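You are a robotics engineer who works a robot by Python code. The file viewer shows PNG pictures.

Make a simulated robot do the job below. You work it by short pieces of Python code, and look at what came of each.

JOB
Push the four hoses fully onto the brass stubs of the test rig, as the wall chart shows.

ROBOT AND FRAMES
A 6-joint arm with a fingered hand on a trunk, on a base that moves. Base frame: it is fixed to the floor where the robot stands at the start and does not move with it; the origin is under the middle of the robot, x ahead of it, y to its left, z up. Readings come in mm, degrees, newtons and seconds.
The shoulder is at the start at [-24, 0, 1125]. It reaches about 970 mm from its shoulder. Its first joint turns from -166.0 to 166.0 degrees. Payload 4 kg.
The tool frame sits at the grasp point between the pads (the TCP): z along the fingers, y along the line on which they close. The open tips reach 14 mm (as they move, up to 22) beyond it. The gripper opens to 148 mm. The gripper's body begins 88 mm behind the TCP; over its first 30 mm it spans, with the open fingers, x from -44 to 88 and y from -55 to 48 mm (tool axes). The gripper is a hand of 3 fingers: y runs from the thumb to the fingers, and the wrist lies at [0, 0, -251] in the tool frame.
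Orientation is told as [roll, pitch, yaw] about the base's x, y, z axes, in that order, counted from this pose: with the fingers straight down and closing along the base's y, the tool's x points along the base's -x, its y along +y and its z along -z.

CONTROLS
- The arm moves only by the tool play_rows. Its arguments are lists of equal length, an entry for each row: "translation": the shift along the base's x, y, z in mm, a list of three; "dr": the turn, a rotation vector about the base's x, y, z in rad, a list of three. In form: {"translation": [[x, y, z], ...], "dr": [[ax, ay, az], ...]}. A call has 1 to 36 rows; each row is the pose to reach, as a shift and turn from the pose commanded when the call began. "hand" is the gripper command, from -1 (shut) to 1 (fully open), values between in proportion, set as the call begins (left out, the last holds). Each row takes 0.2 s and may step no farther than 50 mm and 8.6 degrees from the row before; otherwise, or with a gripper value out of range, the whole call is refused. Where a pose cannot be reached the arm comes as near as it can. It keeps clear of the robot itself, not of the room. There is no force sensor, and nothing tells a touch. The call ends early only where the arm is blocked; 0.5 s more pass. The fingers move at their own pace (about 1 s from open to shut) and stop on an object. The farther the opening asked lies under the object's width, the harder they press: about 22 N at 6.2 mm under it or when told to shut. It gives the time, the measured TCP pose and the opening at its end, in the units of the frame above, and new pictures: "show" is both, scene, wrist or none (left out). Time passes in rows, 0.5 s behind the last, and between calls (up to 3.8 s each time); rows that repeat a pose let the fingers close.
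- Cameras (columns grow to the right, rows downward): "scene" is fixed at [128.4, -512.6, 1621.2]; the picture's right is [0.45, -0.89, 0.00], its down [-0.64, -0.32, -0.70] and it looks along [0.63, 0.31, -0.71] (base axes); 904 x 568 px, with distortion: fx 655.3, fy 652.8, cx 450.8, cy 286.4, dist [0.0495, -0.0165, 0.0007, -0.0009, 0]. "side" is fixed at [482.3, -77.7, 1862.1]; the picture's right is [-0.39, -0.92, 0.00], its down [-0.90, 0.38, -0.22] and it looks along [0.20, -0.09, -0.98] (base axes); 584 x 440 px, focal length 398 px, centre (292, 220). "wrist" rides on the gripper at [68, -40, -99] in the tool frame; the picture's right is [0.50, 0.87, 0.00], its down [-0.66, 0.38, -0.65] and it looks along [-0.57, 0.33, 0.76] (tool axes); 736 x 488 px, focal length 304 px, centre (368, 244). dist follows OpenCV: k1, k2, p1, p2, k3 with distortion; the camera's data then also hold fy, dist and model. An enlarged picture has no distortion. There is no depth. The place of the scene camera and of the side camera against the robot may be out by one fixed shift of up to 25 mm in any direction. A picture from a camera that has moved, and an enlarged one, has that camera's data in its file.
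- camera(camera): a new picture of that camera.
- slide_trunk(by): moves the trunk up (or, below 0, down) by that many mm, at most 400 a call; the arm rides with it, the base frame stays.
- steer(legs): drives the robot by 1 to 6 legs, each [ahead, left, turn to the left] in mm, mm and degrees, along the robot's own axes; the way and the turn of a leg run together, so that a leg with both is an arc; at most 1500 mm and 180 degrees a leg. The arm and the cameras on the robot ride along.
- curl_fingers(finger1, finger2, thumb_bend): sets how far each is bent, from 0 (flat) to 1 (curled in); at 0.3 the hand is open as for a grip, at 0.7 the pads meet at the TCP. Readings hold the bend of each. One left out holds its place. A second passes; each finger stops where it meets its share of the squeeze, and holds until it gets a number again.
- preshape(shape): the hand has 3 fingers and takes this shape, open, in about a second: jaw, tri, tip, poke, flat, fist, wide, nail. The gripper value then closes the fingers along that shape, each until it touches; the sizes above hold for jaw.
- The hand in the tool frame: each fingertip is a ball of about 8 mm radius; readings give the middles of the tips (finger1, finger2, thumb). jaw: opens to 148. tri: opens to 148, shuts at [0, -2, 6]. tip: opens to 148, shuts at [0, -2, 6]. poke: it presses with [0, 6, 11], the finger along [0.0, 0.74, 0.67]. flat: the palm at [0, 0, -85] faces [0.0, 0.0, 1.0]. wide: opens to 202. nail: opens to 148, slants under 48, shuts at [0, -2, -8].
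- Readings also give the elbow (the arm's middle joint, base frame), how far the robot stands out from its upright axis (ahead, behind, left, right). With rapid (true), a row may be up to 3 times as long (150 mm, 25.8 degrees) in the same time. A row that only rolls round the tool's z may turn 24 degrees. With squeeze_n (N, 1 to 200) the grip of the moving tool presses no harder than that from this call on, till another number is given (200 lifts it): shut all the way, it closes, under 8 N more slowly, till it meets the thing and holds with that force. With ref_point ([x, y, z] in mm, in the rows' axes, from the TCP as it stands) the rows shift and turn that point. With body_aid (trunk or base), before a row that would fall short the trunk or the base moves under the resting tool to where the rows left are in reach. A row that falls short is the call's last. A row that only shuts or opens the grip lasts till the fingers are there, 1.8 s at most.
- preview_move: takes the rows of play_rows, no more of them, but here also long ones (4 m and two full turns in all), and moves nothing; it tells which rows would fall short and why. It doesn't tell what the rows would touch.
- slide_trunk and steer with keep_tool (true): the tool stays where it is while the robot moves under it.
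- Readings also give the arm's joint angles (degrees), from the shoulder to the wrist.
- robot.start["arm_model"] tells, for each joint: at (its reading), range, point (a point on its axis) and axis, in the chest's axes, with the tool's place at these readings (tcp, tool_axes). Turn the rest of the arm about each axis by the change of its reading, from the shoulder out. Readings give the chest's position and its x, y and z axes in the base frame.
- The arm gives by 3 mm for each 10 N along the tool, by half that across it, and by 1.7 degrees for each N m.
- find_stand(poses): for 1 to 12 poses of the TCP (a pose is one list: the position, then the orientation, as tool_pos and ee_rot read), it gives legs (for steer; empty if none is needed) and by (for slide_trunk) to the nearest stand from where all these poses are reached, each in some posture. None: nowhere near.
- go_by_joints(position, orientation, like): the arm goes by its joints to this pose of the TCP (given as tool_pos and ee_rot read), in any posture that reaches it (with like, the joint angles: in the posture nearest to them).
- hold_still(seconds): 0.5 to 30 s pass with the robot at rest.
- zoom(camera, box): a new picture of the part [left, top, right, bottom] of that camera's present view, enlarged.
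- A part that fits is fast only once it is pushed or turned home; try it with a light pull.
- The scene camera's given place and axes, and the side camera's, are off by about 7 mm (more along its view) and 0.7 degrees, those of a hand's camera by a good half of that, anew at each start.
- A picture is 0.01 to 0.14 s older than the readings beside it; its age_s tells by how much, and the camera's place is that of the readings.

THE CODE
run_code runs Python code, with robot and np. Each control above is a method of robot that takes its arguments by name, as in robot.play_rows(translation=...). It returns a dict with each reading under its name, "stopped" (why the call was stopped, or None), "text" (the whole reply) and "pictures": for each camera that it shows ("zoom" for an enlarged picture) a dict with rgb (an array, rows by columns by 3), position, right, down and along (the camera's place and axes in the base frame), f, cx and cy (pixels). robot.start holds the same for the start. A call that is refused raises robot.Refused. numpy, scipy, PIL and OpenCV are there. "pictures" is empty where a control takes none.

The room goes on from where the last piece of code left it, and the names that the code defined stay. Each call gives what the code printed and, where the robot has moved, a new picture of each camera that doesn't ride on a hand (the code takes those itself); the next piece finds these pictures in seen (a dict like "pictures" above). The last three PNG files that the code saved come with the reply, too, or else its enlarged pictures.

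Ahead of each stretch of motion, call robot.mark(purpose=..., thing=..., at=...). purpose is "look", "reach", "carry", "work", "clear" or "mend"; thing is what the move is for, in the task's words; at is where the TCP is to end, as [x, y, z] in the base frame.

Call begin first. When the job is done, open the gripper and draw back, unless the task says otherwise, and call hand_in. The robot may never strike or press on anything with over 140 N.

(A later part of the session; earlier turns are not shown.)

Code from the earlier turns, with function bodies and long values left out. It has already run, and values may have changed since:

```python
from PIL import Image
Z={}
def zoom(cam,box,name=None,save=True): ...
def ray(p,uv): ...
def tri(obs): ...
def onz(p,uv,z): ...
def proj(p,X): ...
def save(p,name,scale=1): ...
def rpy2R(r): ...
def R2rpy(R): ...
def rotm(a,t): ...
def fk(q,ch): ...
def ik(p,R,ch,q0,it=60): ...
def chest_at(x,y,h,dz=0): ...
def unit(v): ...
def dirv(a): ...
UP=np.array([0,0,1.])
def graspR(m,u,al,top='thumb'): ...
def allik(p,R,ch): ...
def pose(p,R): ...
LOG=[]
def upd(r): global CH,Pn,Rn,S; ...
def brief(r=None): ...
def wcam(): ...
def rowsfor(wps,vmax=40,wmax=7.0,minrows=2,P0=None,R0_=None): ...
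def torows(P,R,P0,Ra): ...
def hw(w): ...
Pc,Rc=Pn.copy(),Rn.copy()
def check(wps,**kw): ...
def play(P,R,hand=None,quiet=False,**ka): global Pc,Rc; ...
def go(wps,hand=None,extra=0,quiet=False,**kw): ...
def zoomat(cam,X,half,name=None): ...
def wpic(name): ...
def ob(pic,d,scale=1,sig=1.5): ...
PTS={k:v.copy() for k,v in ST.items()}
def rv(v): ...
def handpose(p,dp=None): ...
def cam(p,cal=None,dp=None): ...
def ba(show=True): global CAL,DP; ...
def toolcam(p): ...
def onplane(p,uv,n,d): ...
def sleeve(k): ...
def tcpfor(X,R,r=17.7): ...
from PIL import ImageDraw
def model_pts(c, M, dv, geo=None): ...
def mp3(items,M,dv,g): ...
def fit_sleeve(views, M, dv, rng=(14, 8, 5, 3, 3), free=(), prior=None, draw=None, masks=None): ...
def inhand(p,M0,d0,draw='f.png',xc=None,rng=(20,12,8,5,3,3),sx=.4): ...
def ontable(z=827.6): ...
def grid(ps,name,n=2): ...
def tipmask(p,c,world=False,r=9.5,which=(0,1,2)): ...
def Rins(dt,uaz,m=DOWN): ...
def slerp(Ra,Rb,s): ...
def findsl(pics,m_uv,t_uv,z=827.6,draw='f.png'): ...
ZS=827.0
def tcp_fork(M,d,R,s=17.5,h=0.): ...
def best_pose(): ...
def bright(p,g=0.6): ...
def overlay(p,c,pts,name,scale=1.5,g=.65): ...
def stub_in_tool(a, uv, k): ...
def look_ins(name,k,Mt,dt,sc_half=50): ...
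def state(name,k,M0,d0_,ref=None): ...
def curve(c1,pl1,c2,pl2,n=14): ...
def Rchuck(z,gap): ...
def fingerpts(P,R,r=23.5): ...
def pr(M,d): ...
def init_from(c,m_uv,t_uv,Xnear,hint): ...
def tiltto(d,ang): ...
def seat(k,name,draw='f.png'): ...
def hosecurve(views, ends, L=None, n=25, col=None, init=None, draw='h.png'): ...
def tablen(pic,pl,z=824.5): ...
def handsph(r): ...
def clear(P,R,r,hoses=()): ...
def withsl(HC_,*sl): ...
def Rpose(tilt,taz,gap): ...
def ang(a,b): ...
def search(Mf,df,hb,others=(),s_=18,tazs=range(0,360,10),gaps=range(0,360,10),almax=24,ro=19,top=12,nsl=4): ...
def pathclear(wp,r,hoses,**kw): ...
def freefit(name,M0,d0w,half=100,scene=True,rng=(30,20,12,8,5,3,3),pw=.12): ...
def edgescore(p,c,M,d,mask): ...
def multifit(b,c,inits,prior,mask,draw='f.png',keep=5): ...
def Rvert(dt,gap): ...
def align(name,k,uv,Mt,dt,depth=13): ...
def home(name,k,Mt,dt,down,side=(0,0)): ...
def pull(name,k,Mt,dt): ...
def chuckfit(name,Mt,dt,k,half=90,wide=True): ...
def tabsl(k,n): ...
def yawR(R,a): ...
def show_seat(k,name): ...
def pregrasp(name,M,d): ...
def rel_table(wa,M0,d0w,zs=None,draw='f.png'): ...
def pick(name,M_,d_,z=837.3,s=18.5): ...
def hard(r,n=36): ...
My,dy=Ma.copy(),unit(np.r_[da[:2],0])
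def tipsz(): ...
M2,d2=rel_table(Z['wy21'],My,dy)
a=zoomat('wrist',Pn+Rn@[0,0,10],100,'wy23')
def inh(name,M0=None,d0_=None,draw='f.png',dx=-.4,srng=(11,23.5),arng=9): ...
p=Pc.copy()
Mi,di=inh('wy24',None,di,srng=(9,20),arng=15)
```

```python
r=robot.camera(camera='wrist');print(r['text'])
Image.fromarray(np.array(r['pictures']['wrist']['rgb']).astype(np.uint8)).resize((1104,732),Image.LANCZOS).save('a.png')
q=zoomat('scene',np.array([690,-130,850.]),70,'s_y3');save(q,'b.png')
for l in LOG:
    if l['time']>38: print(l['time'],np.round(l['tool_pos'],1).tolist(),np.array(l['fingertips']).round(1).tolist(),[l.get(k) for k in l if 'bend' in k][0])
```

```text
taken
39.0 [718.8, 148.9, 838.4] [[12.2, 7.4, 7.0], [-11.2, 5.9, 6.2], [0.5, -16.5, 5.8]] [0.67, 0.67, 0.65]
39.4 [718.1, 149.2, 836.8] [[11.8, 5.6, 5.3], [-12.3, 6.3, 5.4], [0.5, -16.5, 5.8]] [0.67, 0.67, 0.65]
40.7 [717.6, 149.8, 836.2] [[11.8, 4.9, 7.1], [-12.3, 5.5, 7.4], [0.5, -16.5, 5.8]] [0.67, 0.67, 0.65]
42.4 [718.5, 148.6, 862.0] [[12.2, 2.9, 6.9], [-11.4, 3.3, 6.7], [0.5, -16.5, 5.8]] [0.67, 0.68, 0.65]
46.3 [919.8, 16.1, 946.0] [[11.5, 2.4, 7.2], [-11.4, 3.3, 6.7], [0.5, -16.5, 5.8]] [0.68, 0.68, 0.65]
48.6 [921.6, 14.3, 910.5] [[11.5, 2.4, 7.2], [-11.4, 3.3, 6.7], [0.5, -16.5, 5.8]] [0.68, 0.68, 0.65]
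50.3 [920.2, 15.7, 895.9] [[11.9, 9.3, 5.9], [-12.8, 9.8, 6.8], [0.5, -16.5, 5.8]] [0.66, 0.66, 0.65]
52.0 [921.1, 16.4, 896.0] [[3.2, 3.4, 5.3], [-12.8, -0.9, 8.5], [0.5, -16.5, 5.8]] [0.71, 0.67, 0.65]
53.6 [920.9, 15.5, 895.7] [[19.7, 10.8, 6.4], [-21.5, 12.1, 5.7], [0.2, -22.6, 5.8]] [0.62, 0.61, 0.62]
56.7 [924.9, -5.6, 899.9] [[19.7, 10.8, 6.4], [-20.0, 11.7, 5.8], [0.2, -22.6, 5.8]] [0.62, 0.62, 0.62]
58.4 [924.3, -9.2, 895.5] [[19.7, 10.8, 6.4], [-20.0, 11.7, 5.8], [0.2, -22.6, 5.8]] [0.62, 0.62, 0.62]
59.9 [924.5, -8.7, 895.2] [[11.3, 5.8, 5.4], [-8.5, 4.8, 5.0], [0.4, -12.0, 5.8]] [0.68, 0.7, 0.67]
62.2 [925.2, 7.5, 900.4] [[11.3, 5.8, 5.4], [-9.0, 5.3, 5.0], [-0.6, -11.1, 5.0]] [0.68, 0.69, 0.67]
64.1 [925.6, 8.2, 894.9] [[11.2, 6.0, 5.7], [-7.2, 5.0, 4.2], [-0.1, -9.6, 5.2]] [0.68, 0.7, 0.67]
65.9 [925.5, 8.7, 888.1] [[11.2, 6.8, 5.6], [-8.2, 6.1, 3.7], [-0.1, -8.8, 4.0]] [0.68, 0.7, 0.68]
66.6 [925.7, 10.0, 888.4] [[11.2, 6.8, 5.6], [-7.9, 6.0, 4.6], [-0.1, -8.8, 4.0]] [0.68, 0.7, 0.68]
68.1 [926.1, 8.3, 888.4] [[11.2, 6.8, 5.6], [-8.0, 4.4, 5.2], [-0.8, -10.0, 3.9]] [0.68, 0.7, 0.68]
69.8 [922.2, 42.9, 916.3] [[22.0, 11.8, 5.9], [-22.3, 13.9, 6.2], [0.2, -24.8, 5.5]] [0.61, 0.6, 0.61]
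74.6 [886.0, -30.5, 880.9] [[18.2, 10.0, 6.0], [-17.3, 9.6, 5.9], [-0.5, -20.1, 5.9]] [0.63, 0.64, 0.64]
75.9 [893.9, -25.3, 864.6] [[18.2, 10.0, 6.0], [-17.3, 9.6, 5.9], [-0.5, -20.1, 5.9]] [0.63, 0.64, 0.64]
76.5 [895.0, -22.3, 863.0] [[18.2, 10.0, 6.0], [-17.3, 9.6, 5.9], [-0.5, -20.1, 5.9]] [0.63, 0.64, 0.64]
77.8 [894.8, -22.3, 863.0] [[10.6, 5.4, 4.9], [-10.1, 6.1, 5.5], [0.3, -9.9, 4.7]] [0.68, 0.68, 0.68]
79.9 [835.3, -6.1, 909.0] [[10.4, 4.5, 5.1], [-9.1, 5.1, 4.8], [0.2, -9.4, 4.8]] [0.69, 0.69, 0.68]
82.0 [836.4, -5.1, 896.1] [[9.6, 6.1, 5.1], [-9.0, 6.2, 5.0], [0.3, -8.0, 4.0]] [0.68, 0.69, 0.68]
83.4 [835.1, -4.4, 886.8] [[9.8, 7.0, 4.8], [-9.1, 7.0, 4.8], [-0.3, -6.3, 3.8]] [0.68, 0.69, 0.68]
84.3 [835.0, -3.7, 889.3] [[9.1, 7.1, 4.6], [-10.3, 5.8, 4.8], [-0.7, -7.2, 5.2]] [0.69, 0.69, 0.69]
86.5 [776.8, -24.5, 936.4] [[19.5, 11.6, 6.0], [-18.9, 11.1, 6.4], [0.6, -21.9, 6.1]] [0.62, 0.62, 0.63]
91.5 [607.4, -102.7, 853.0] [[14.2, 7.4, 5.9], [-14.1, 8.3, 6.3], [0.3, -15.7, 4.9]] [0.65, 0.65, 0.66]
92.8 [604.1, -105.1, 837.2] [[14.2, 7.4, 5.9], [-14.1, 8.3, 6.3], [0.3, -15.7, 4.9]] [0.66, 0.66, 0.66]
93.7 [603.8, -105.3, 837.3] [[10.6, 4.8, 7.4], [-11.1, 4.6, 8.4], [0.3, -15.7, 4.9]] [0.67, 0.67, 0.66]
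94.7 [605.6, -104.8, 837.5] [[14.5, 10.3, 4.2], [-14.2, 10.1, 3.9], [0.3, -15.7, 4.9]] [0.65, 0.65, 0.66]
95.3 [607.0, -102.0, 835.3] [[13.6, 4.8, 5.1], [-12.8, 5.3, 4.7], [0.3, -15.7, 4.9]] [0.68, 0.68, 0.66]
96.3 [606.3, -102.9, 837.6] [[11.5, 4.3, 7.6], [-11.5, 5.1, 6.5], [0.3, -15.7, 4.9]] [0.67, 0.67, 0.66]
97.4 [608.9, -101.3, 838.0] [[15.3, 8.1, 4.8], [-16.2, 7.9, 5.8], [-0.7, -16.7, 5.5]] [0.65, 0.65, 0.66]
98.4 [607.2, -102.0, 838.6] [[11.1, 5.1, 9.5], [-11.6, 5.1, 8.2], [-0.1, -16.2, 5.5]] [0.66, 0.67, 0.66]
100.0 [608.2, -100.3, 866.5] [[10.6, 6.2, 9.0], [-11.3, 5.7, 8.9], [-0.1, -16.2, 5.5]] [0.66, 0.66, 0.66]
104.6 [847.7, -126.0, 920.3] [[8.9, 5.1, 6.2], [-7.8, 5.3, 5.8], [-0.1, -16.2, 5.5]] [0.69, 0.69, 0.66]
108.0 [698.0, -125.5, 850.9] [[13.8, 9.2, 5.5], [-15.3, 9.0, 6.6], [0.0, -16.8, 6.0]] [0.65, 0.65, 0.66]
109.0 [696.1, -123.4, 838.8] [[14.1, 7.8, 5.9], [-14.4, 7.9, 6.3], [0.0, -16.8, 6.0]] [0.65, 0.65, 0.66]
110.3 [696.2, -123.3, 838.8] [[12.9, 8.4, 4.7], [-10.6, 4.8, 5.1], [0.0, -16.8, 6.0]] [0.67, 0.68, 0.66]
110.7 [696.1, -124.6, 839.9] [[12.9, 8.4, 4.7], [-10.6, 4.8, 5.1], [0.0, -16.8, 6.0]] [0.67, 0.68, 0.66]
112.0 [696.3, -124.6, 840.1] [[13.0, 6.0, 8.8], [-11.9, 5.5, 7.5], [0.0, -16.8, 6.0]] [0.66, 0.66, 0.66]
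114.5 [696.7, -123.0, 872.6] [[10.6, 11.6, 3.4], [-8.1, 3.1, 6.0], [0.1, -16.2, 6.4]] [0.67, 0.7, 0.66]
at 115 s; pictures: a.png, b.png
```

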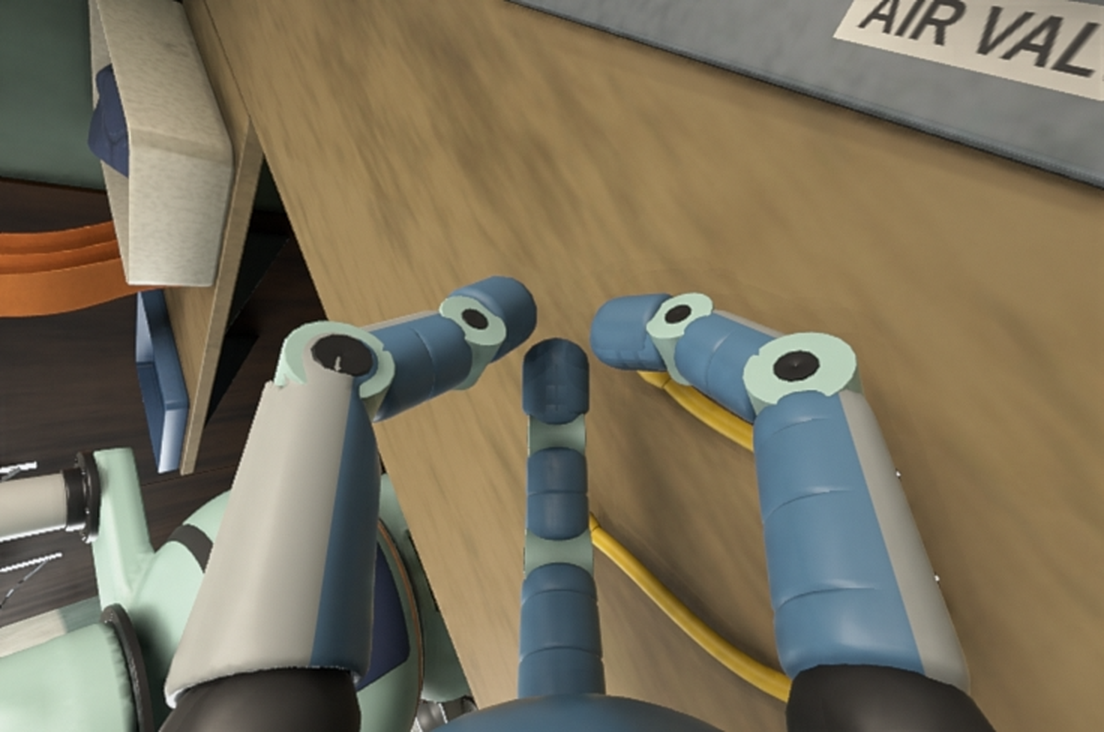

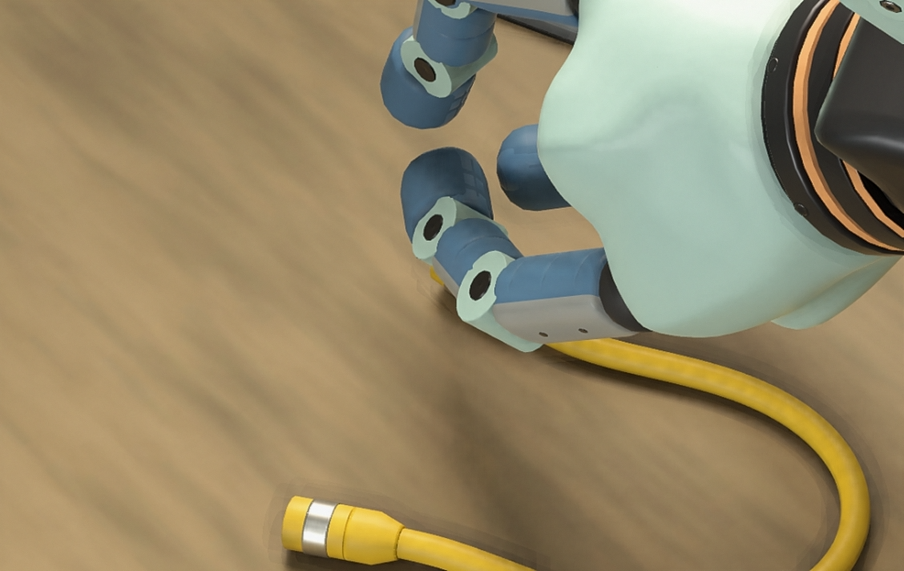

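```python
ks=[k for k in Z if k.startswith('w') and 't' in Z[k]]
print([(k,Z[k]['t']) for k in ks])
def sheet(keys,name,cols=4,w=368,h=244):
    rows=(len(keys)+cols-1)//cols;im=Image.new('RGB',(cols*w,rows*h));dr=ImageDraw.Draw(im)
    for i,k in enumerate(keys):
        im.paste(Image.fromarray(np.array(bright(Z[k],.8)['rgb']).astype(np.uint8)).resize((w,h),Image.LANCZOS),(i%cols*w,i//cols*h));dr.text((i%cols*w+3,i//cols*h+3),'%s t=%.1f'%(k,Z[k]['t']),fill='white')
    im.save(name)
sel=[k for k in ks if 36<Z[k]['t']<53]
sheet(sel[:12],'a.png',cols=3,w=490,h=325)
sel=[k for k in ks if 90<Z[k]['t']<116]
sheet(sel[:12],'b.png',cols=3,w=490,h=325)
sel=[k for k in ks if 9<Z[k]['t']<36]
sheet(sel[:15],'c.png',cols=3,w=490,h=325)
```

```text
[('w1_rig', 2.5), ('w2', 5.6), ('w2_rig', 5.6), ('w2_blue', 5.6), ('w2_f', 5.6), ('w3', 7.3), ('w3_b', 7.3), ('w3_y', 7.3), ('w4', 8.6), ('w4_b', 8.6), ('w5_b', 11.5), ('w6_b', 14.7), ('w7_b', 16.2), ('w8_a', 17.6), ('w8_b', 18.5), ('w8_c', 19.9), ('w8_d', 19.9), ('w9_a', 20.7), ('w9_b', 21.8), ('w9_c', 23.1), ('w9_d', 23.1), ('w10_a', 26.1), ('w10_b', 27.2), ('w11', 29.0), ('w12f', 33.3), ('w12', 33.3), ('w12_AB', 33.3), ('w12_G', 33.3), ('w14', 36.8), ('w15a', 38.0), ('w15b', 39.0), ('w16a', 40.7), ('w16b', 42.4), ('w17', 46.3), ('w17f', 46.3), ('w17_B', 46.3), ('w17_A', 46.3), ('w18', 48.6), ('w19', 50.3), ('w19b', 50.3), ('w19A', 50.3), ('w20', 52.0), ('w20A', 52.0), ('w21', 52.0), ('w21z', 52.0), ('w22', 53.6), ('w23', 56.7), ('w24', 58.4), ('w25', 59.9), ('w26', 62.2), ('w27', 64.1), ('w28', 65.9), ('w29', 66.6), ('w30', 68.1), ('w31', 69.8), ('w33', 74.6), ('w34', 75.9), ('w35', 77.8), ('w36', 79.9), ('w37', 82.0), ('w38', 83.4), ('w39', 84.3), ('w40', 86.5), ('w41', 91.5), ('w42', 93.7), ('w43', 96.3), ('w44a', 97.4), ('w44', 98.4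), ('w45', 100.0), ('w46', 104.6), ('w46b', 104.6), ('wy20', 108.0), ('wy21', 109.0), ('wy22', 110.3), ('wy23', 112.0), ('wy24', 114.5)]
at 115 s; pictures: a.png, b.png, c.png
```

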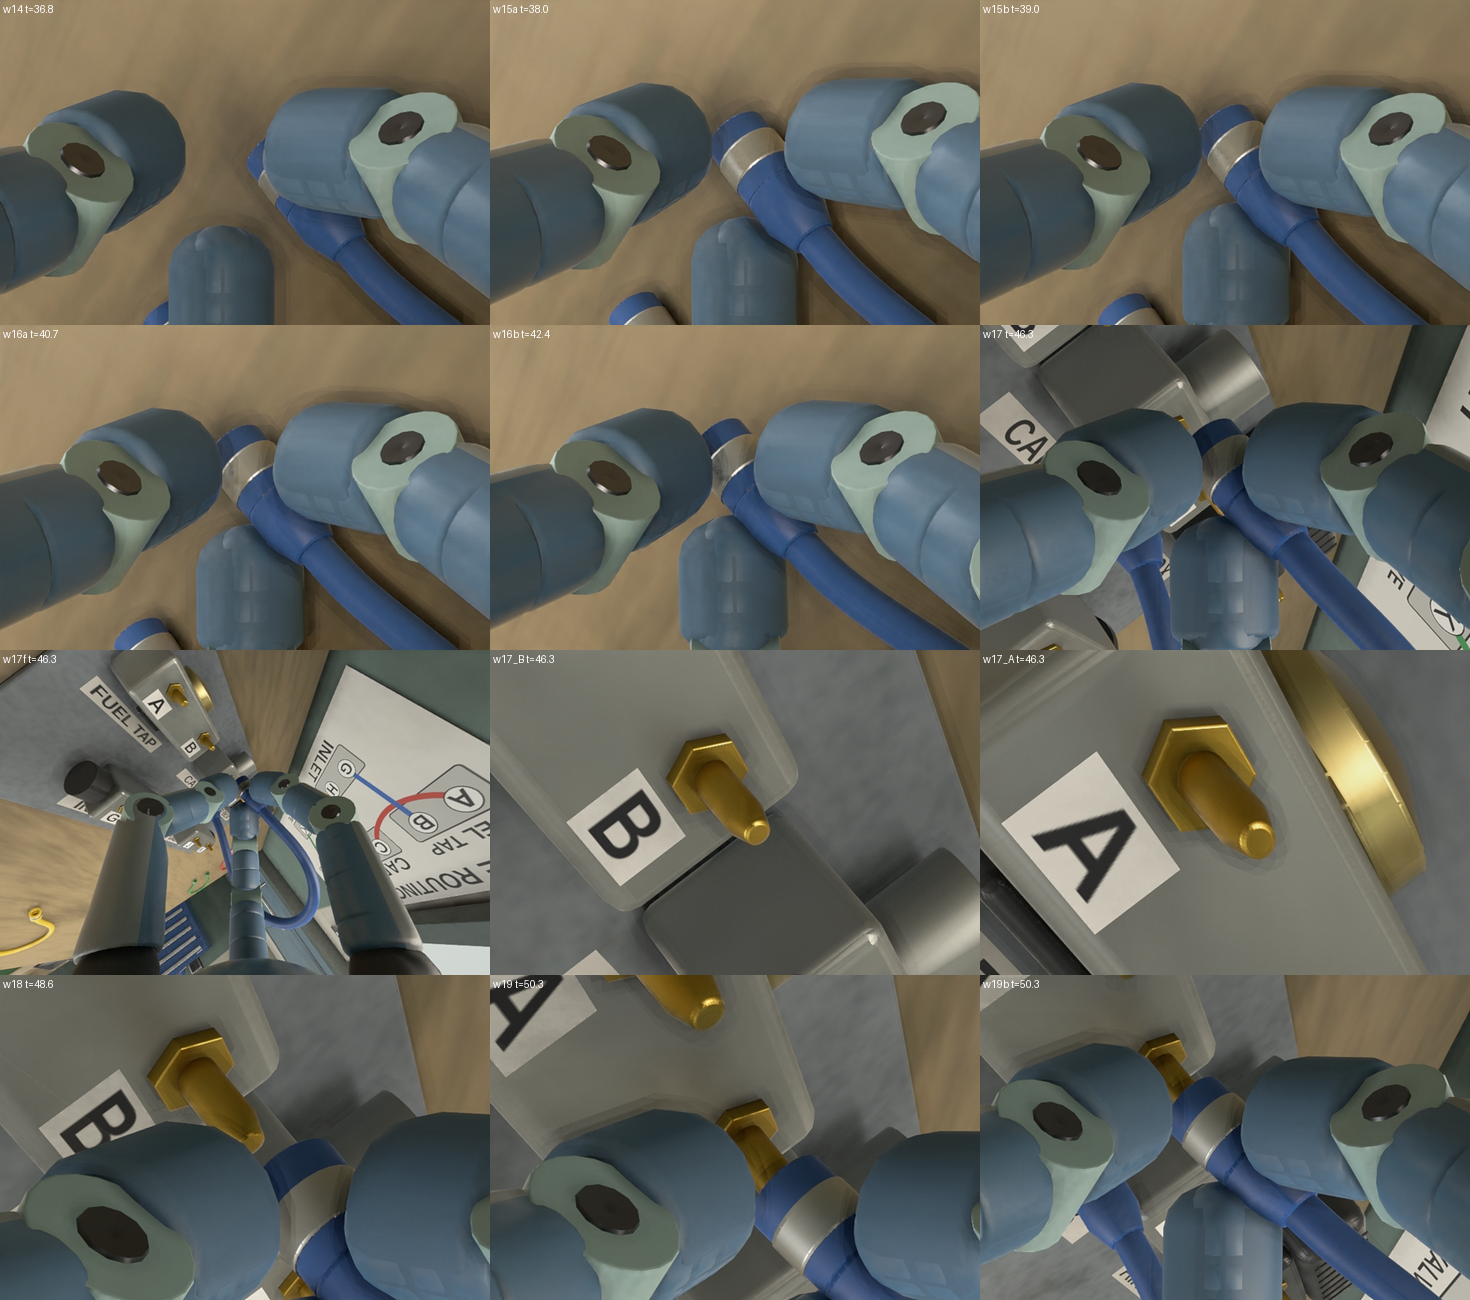

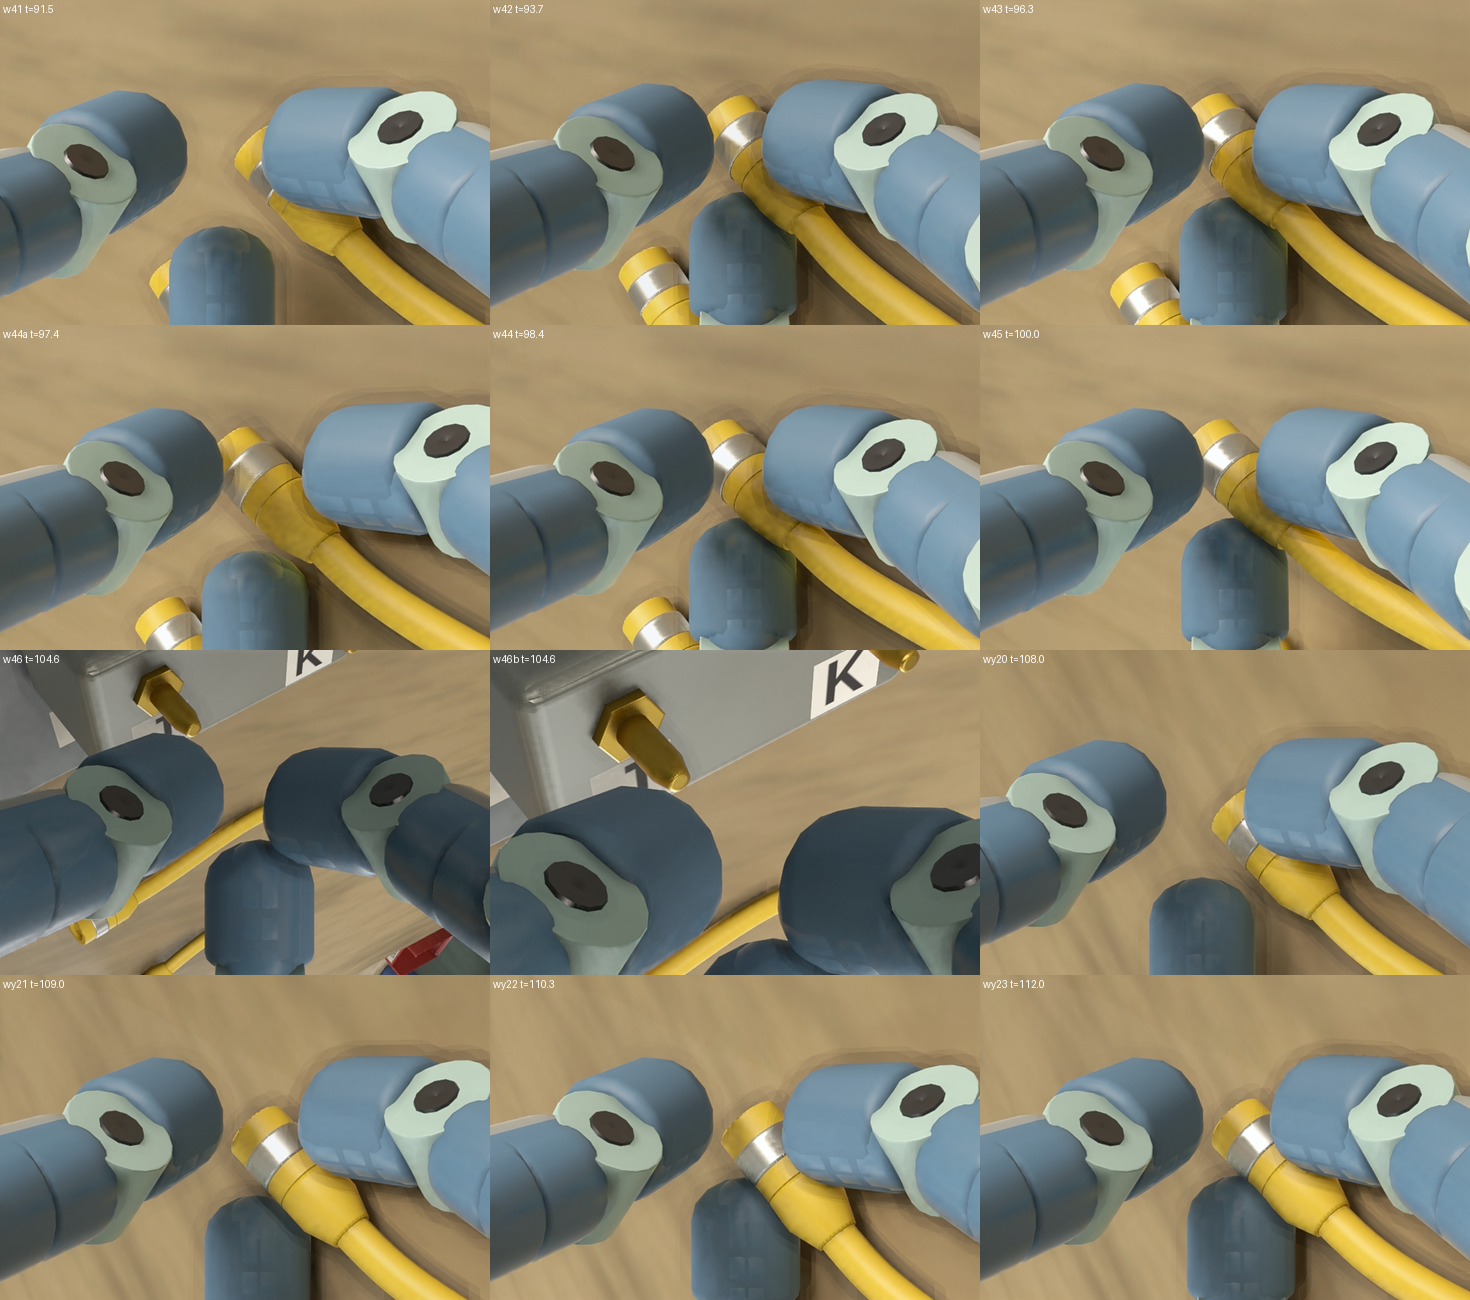

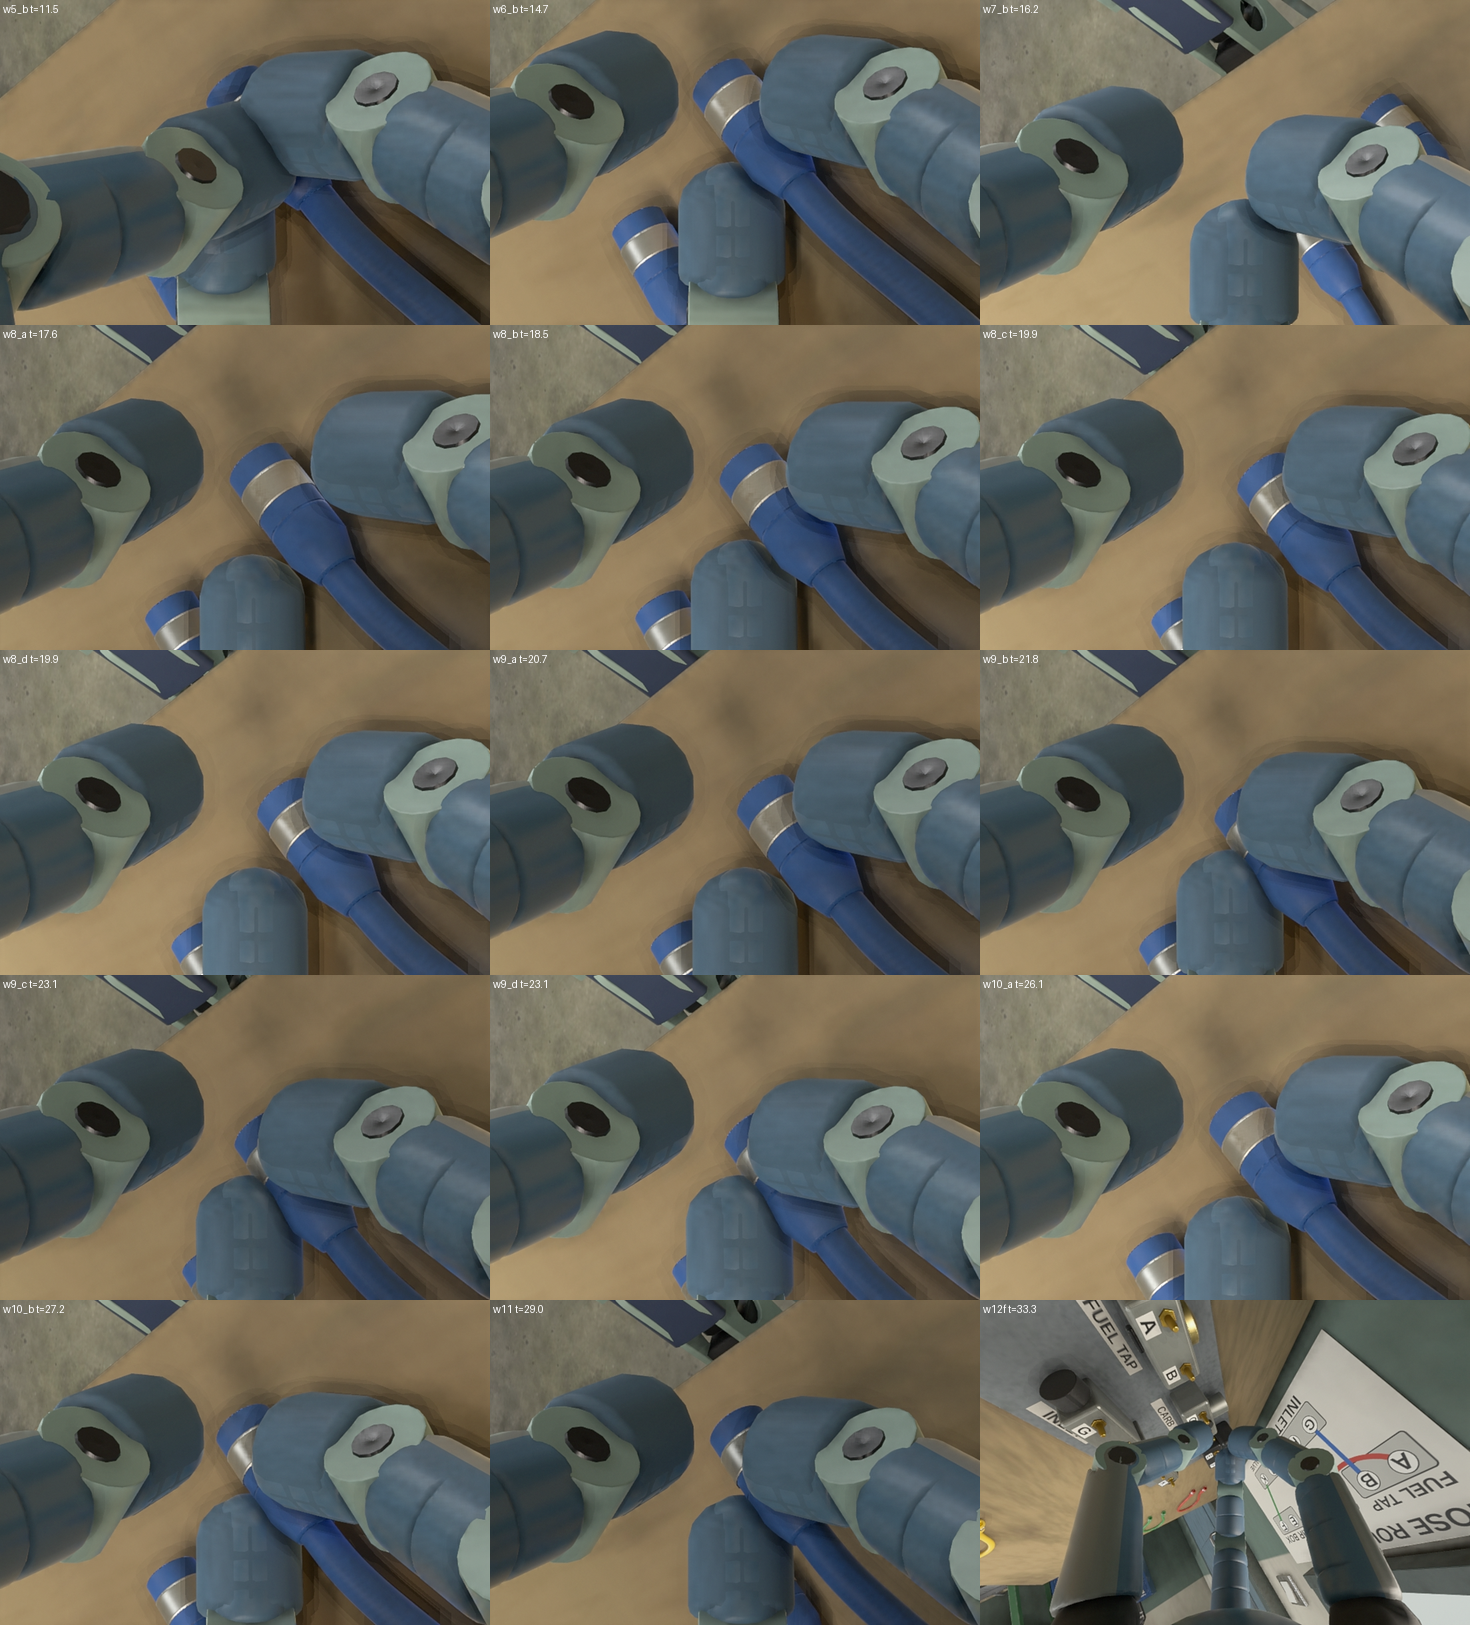

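```python
r=upd(robot.hold_still(seconds=0.5));print(r['text'])
```

```text
time: 115.0
tool_pos: [696.7, -122.9, 872.4]
ee_rot: [-52.1, 0.3, 168.1]
gripper_width: 16.1
shape: fingers
bend: [0.67, 0.69, 0.66]
fingertips: [[10.9, 12.9, 2.5], [-8.7, 4.2, 6.6], [0.1, -16.2, 6.4]]
joint angles: [22.1, 48.1, 0.0, 95.4, 49.4, 71.6, 25.4]
elbow: [512.6, -174.8, 1308.5]
trunk travel left (down, up): [-275.0, 42.0]
robot x, y, heading: [276.1, 26.4, -19.0]
stands out: [546.0, 278.0, 360.0, 267.0]
chest position: [228.1, 45.5, 1129.5]
chest axes: [[0.9371, -0.3229, -0.1322], [0.3258, 0.9454, 0.0], [0.125, -0.0431, 0.9912]]
at 115 s; pictures: scene, side
```

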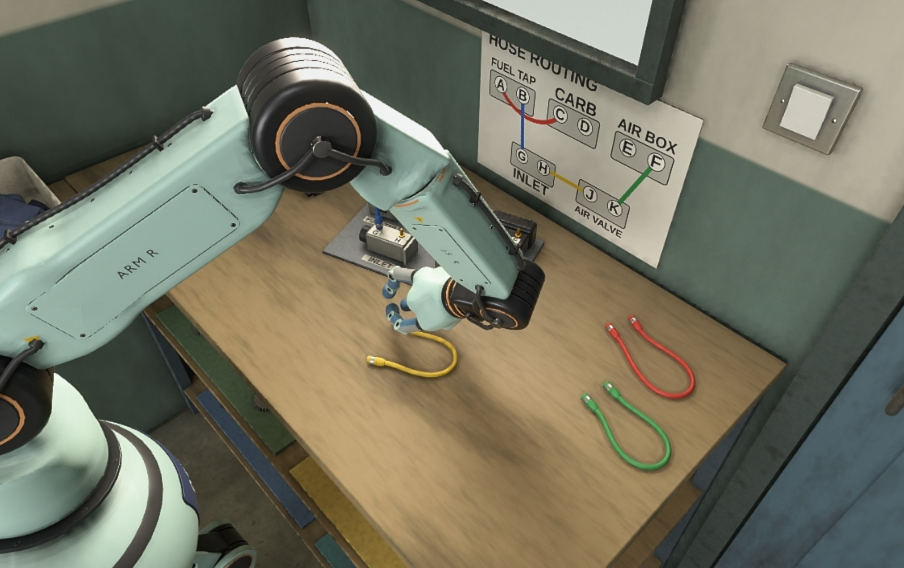

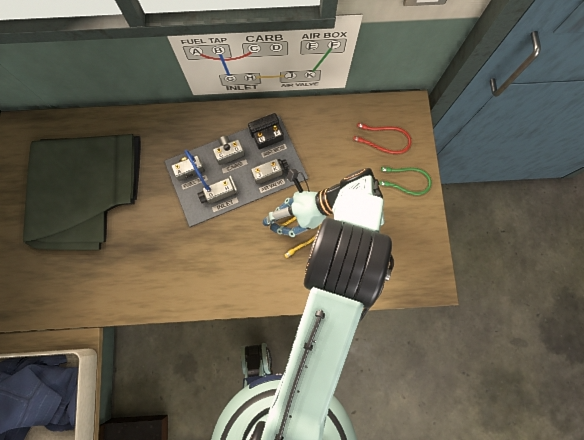

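```python
robot.mark(purpose='mend',thing='yellow hose',at=[695.5,-126.,839.])
p=np.array([695.5,-125.5,849.]);go([(p,Rc)],hand=hw(18),vmax=9,squeeze_n=6,extra=1)
print(tipsz())
M_,d_=pregrasp('y25',My,dy)
```

```text
t 116.4 stop None pos [696.4, -125.3, 849.1] rot [-52.1, 0.2, 168.1] w 17.4 bend [0.65, 0.65, 0.66] 
 tips [[14.7, 8.7, 5.4], [-14.5, 9.5, 5.7], [0.1, -16.2, 6.4]] q [22.1, 51.3, 0.0, 93.7, 49.8, 70.6, 24.2] base [276.1, 26.4, -19.0]
 meas-cmd [0.9 0.2 0.1] [ 0.1 -0.2 -0.1] fk-cmd [ 1.4  0.  -0.6]
[838.6 837.7]
scores [691, 568, 558, 514, 501]
fit inliers 54/61 {}
tool [-5.   7.5 22.8] [-0.036, -0.685, 0.728] lateral -4.4 world [ 694.6 -111.3  828.8] vs [ 700.2 -109.7  827. ] az 80.2
at 116 s; pictures: scene, side, a.png, f.png
```

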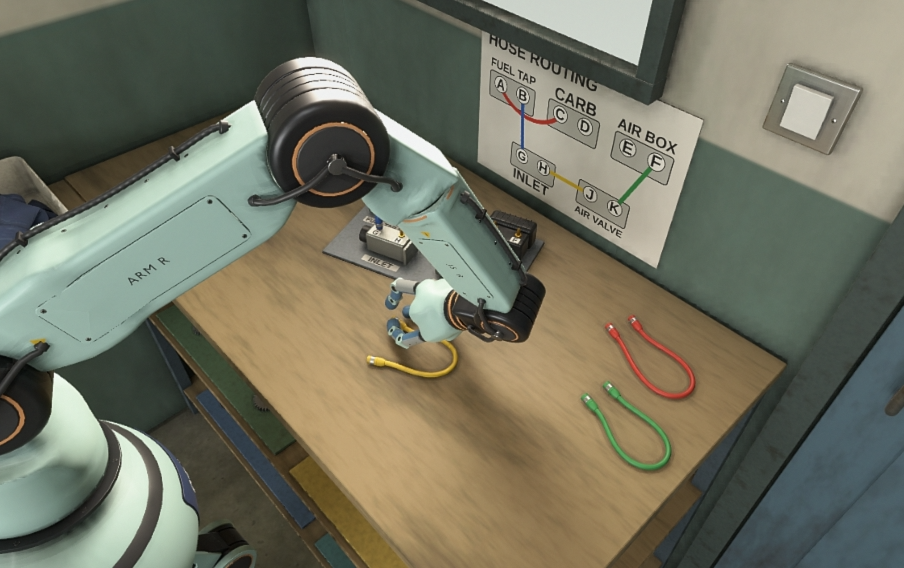

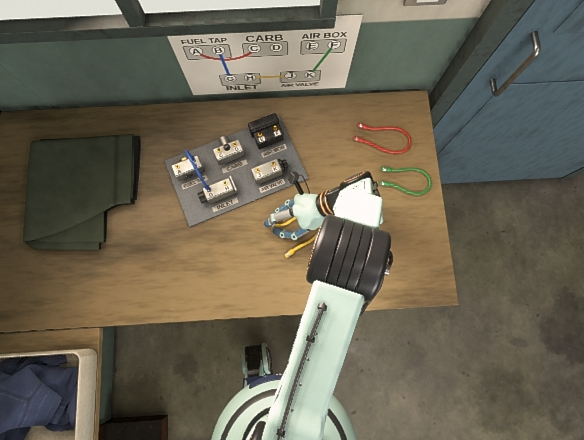

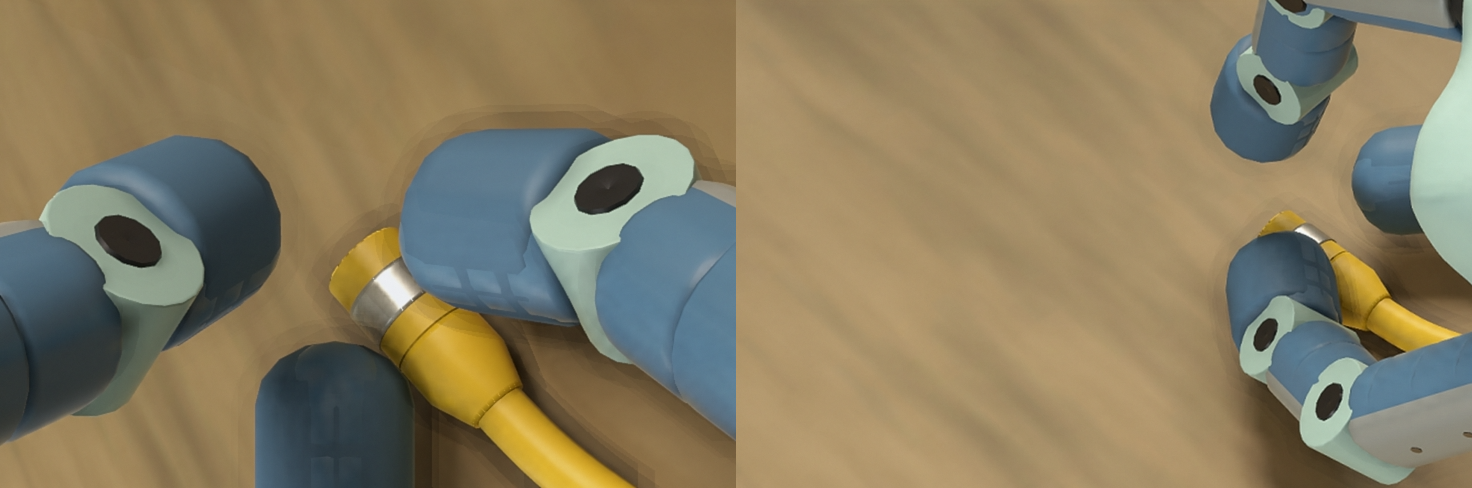

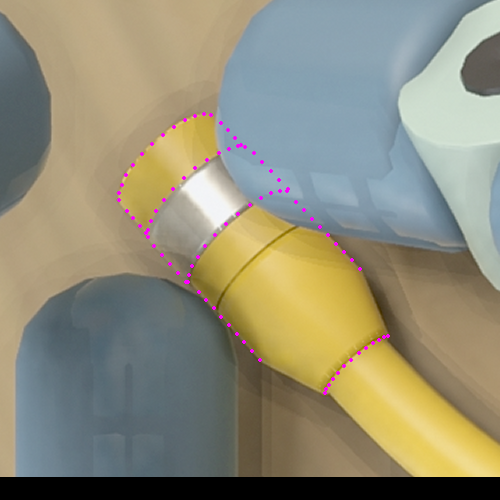

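```python
pm=np.array([0,7.75,6.]);sh=Rn@(M_-17*d_-pm);p=Pc+sh;p[2]=839.3;print(sh,p)
robot.mark(purpose='reach',thing='yellow hose',at=[float(x) for x in p])
play([Pc*.35+p*.65+[0,0,4.5],p+[0,0,5],p+[0,0,2],p,p],[Rc]*5,hand=hw(14.9));print(tipsz(),best_pose())
a=zoomat('wrist',Pn+Rn@[0,0,10],100,'wy26');grid([a,Z['w15a']],'a.png')
def relq(name,M,d):
    M2,d2=rel_table(Z[name],M,d);pm=np.array(S['fingertips'])[:2].mean(0)
    sp=(M2-pm)@d2;Q=M2-sp*d2;print(M2,d2.round(3).tolist(),'s %.1f'%sp,'Q-pm',Q-pm,Rn@(Q-pm));return M2,d2
My=best_pose()*0+np.array([694.6,-111.3,ZS]);dy=dirv(80)
M2,d2=relq('wy26',My,dy)
```

```text
[ -5.   -2.6 -11.7] [ 690.5 -128.1  839.3]
t 117.9 stop None pos [689.4, -127.3, 838.7] rot [-52.1, 0.3, 168.1] w 14.7 bend [0.66, 0.66, 0.66] 
 tips [[14.6, 8.6, 5.9], [-12.6, 7.6, 5.8], [0.5, -15.1, 5.7]] q [22.7, 52.2, 0.0, 94.0, 49.7, 70.0, 22.9] base [276.1, 26.4, -19.0]
 meas-cmd [-1.1  0.8 -0.6] [ 0.  -0.3 -0.1] fk-cmd [-0.4  0.1 -0.2]
[828.5 829.3] [ 689.8 -127.6  838.9]
scores [719, 719, 717, 717, 708]
fit inliers 55/60 {}
[-1.2 -1.5 20.3] [-0.059, -0.643, 0.764] s 17.4 Q-pm [-1.2  1.6  1.2] [-1.2  0.3 -2. ]
at 118 s; pictures: scene, side, a.png, f.png
```

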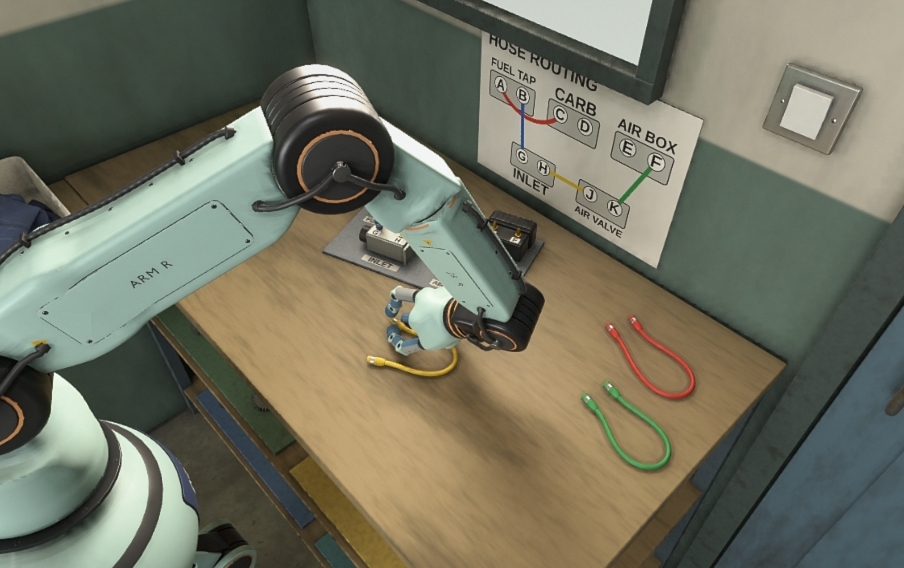

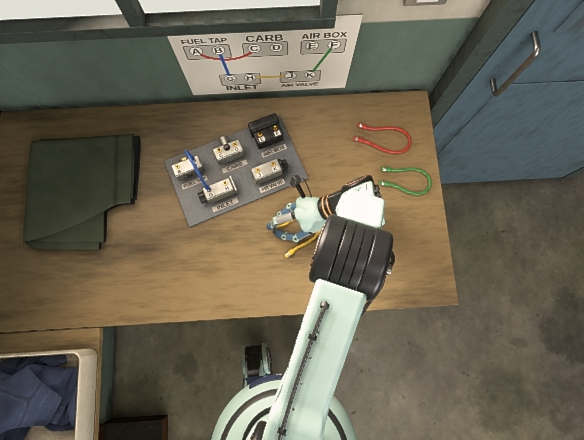

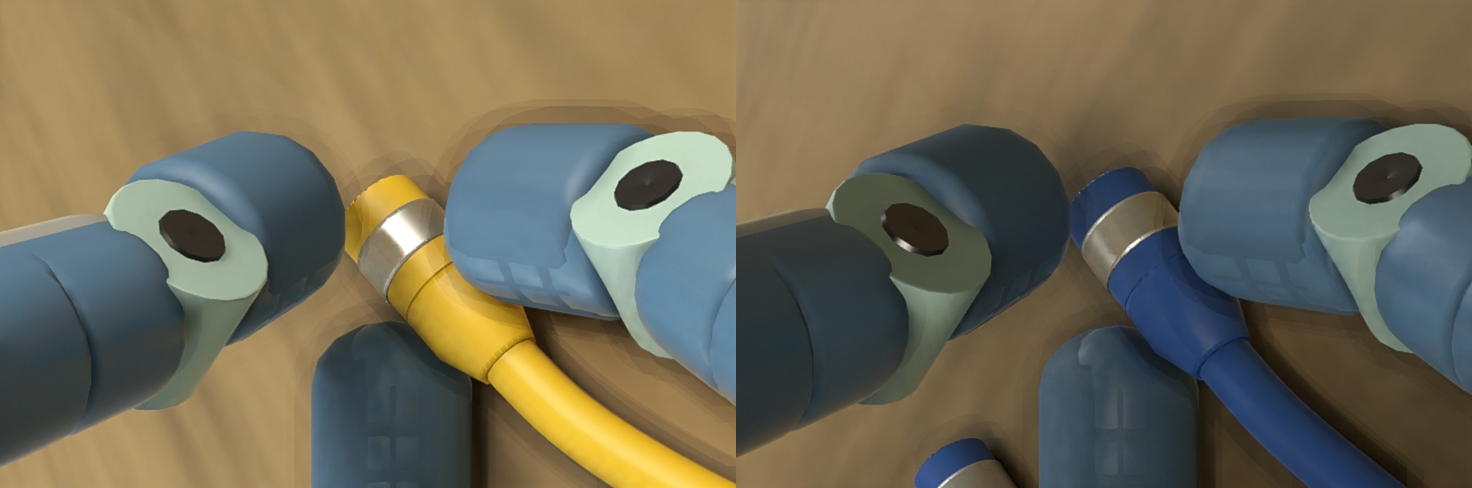

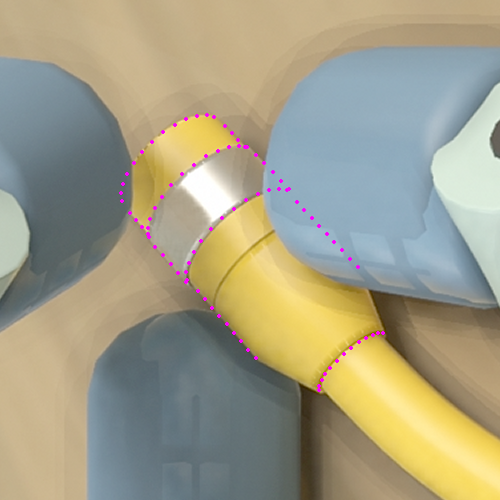

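```python
upd(robot.curl_fingers(finger1=0.685,finger2=0.685));brief();print(tipsz(),best_pose())
Mi,di=inh('wy27',None,d2,srng=(13,23));grid([Z['wy27'],Z['w16a']],'a.png')
```

```text
t 118.9 stop None pos [689.5, -127.2, 838.7] rot [-52.1, 0.3, 168.1] w 9.8 bend [0.67, 0.66, 0.66] 
 tips [[12.4, 7.9, 6.9], [-13.0, 6.0, 7.5], [0.5, -15.1, 5.7]] q [22.7, 52.2, 0.0, 94.0, 49.7, 70.1, 23.0] base [276.1, 26.4, -19.0]
[828.6 829.6] [ 689.8 -127.4  839. ]
scores [779, 778, 777, 777, 777]
fit inliers 130/135 {}
mouth [-1.3 -3.2 21.3] alpha 42.0 side -1.4 s 17.3 e 1.9 half 12.7
at 119 s; pictures: scene, side, f.png, a.png
```

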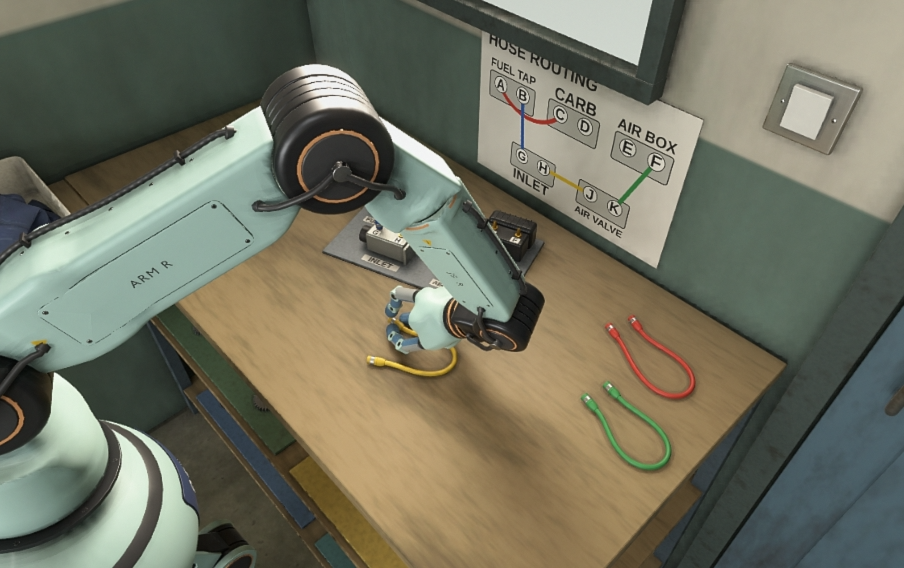

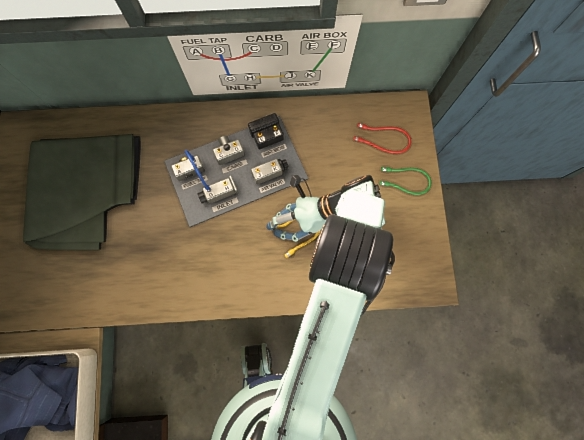

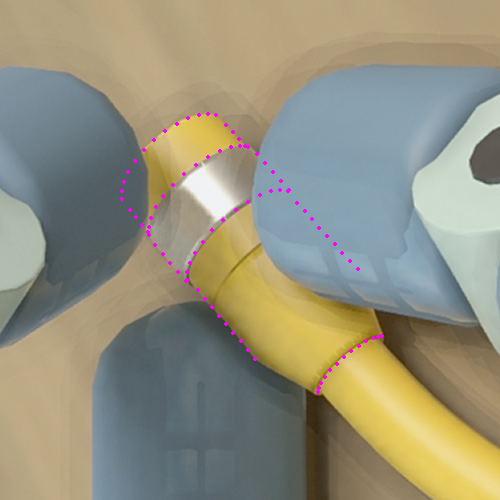

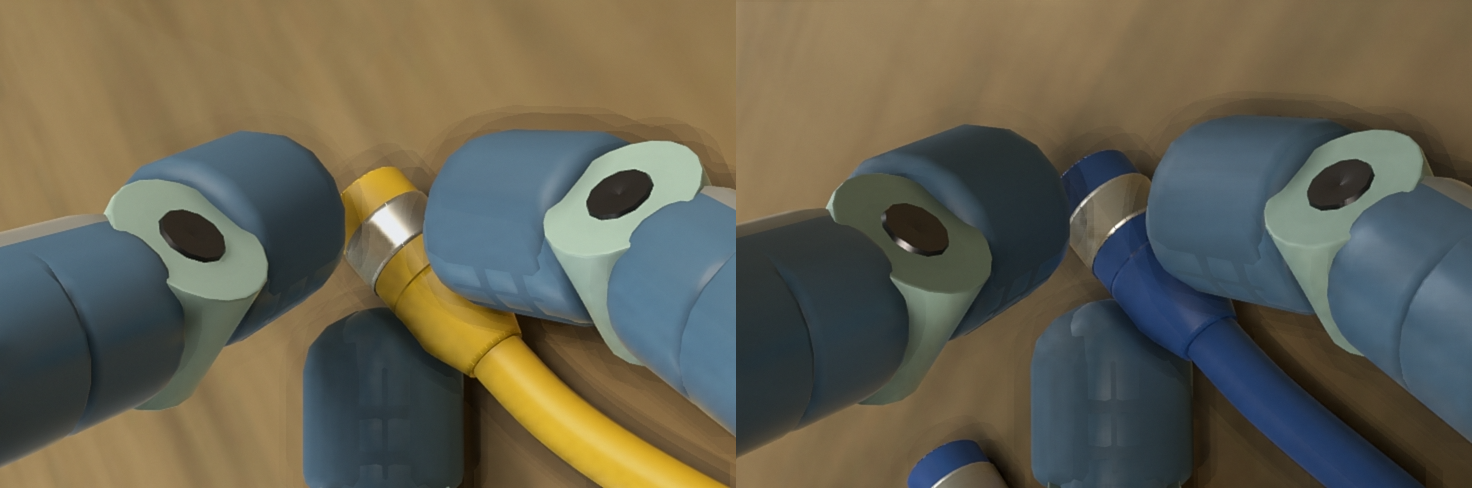

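```python
robot.mark(purpose='carry',thing='yellow hose',at=[float(x) for x in PTS['J']+[0,0,14]])
p=Pc.copy();play([p+UP*h for h in (.6,1.5,3,6,11,18,25)],[Rc]*7)
Mi,di=inh('wy28',None,di,srng=(13,23),arng=12);grid([Z['wy28'],Z['w16b']],'a.png')
```

```text
t 120.7 stop None pos [689.1, -127.2, 864.7] rot [-52.1, 0.3, 168.1] w 9.5 bend [0.67, 0.66, 0.66] 
 tips [[10.6, 6.6, 6.5], [-13.0, 6.0, 7.5], [0.5, -15.1, 5.7]] q [22.8, 48.8, 0.0, 95.7, 49.1, 71.2, 24.3] base [276.1, 26.4, -19.0]
 meas-cmd [-1.4  0.9  0.4] [ 0.  -0.3 -0.1] fk-cmd [-1.5  1.5  0.5]
scores [728, 728, 727, 727, 725]
fit inliers 128/136 {}
mouth [-1.8 -3.6 21.5] alpha 45.0 side -0.7 s 17.3 e 3.3 half 11.8
at 121 s; pictures: scene, side, f.png, a.png
```

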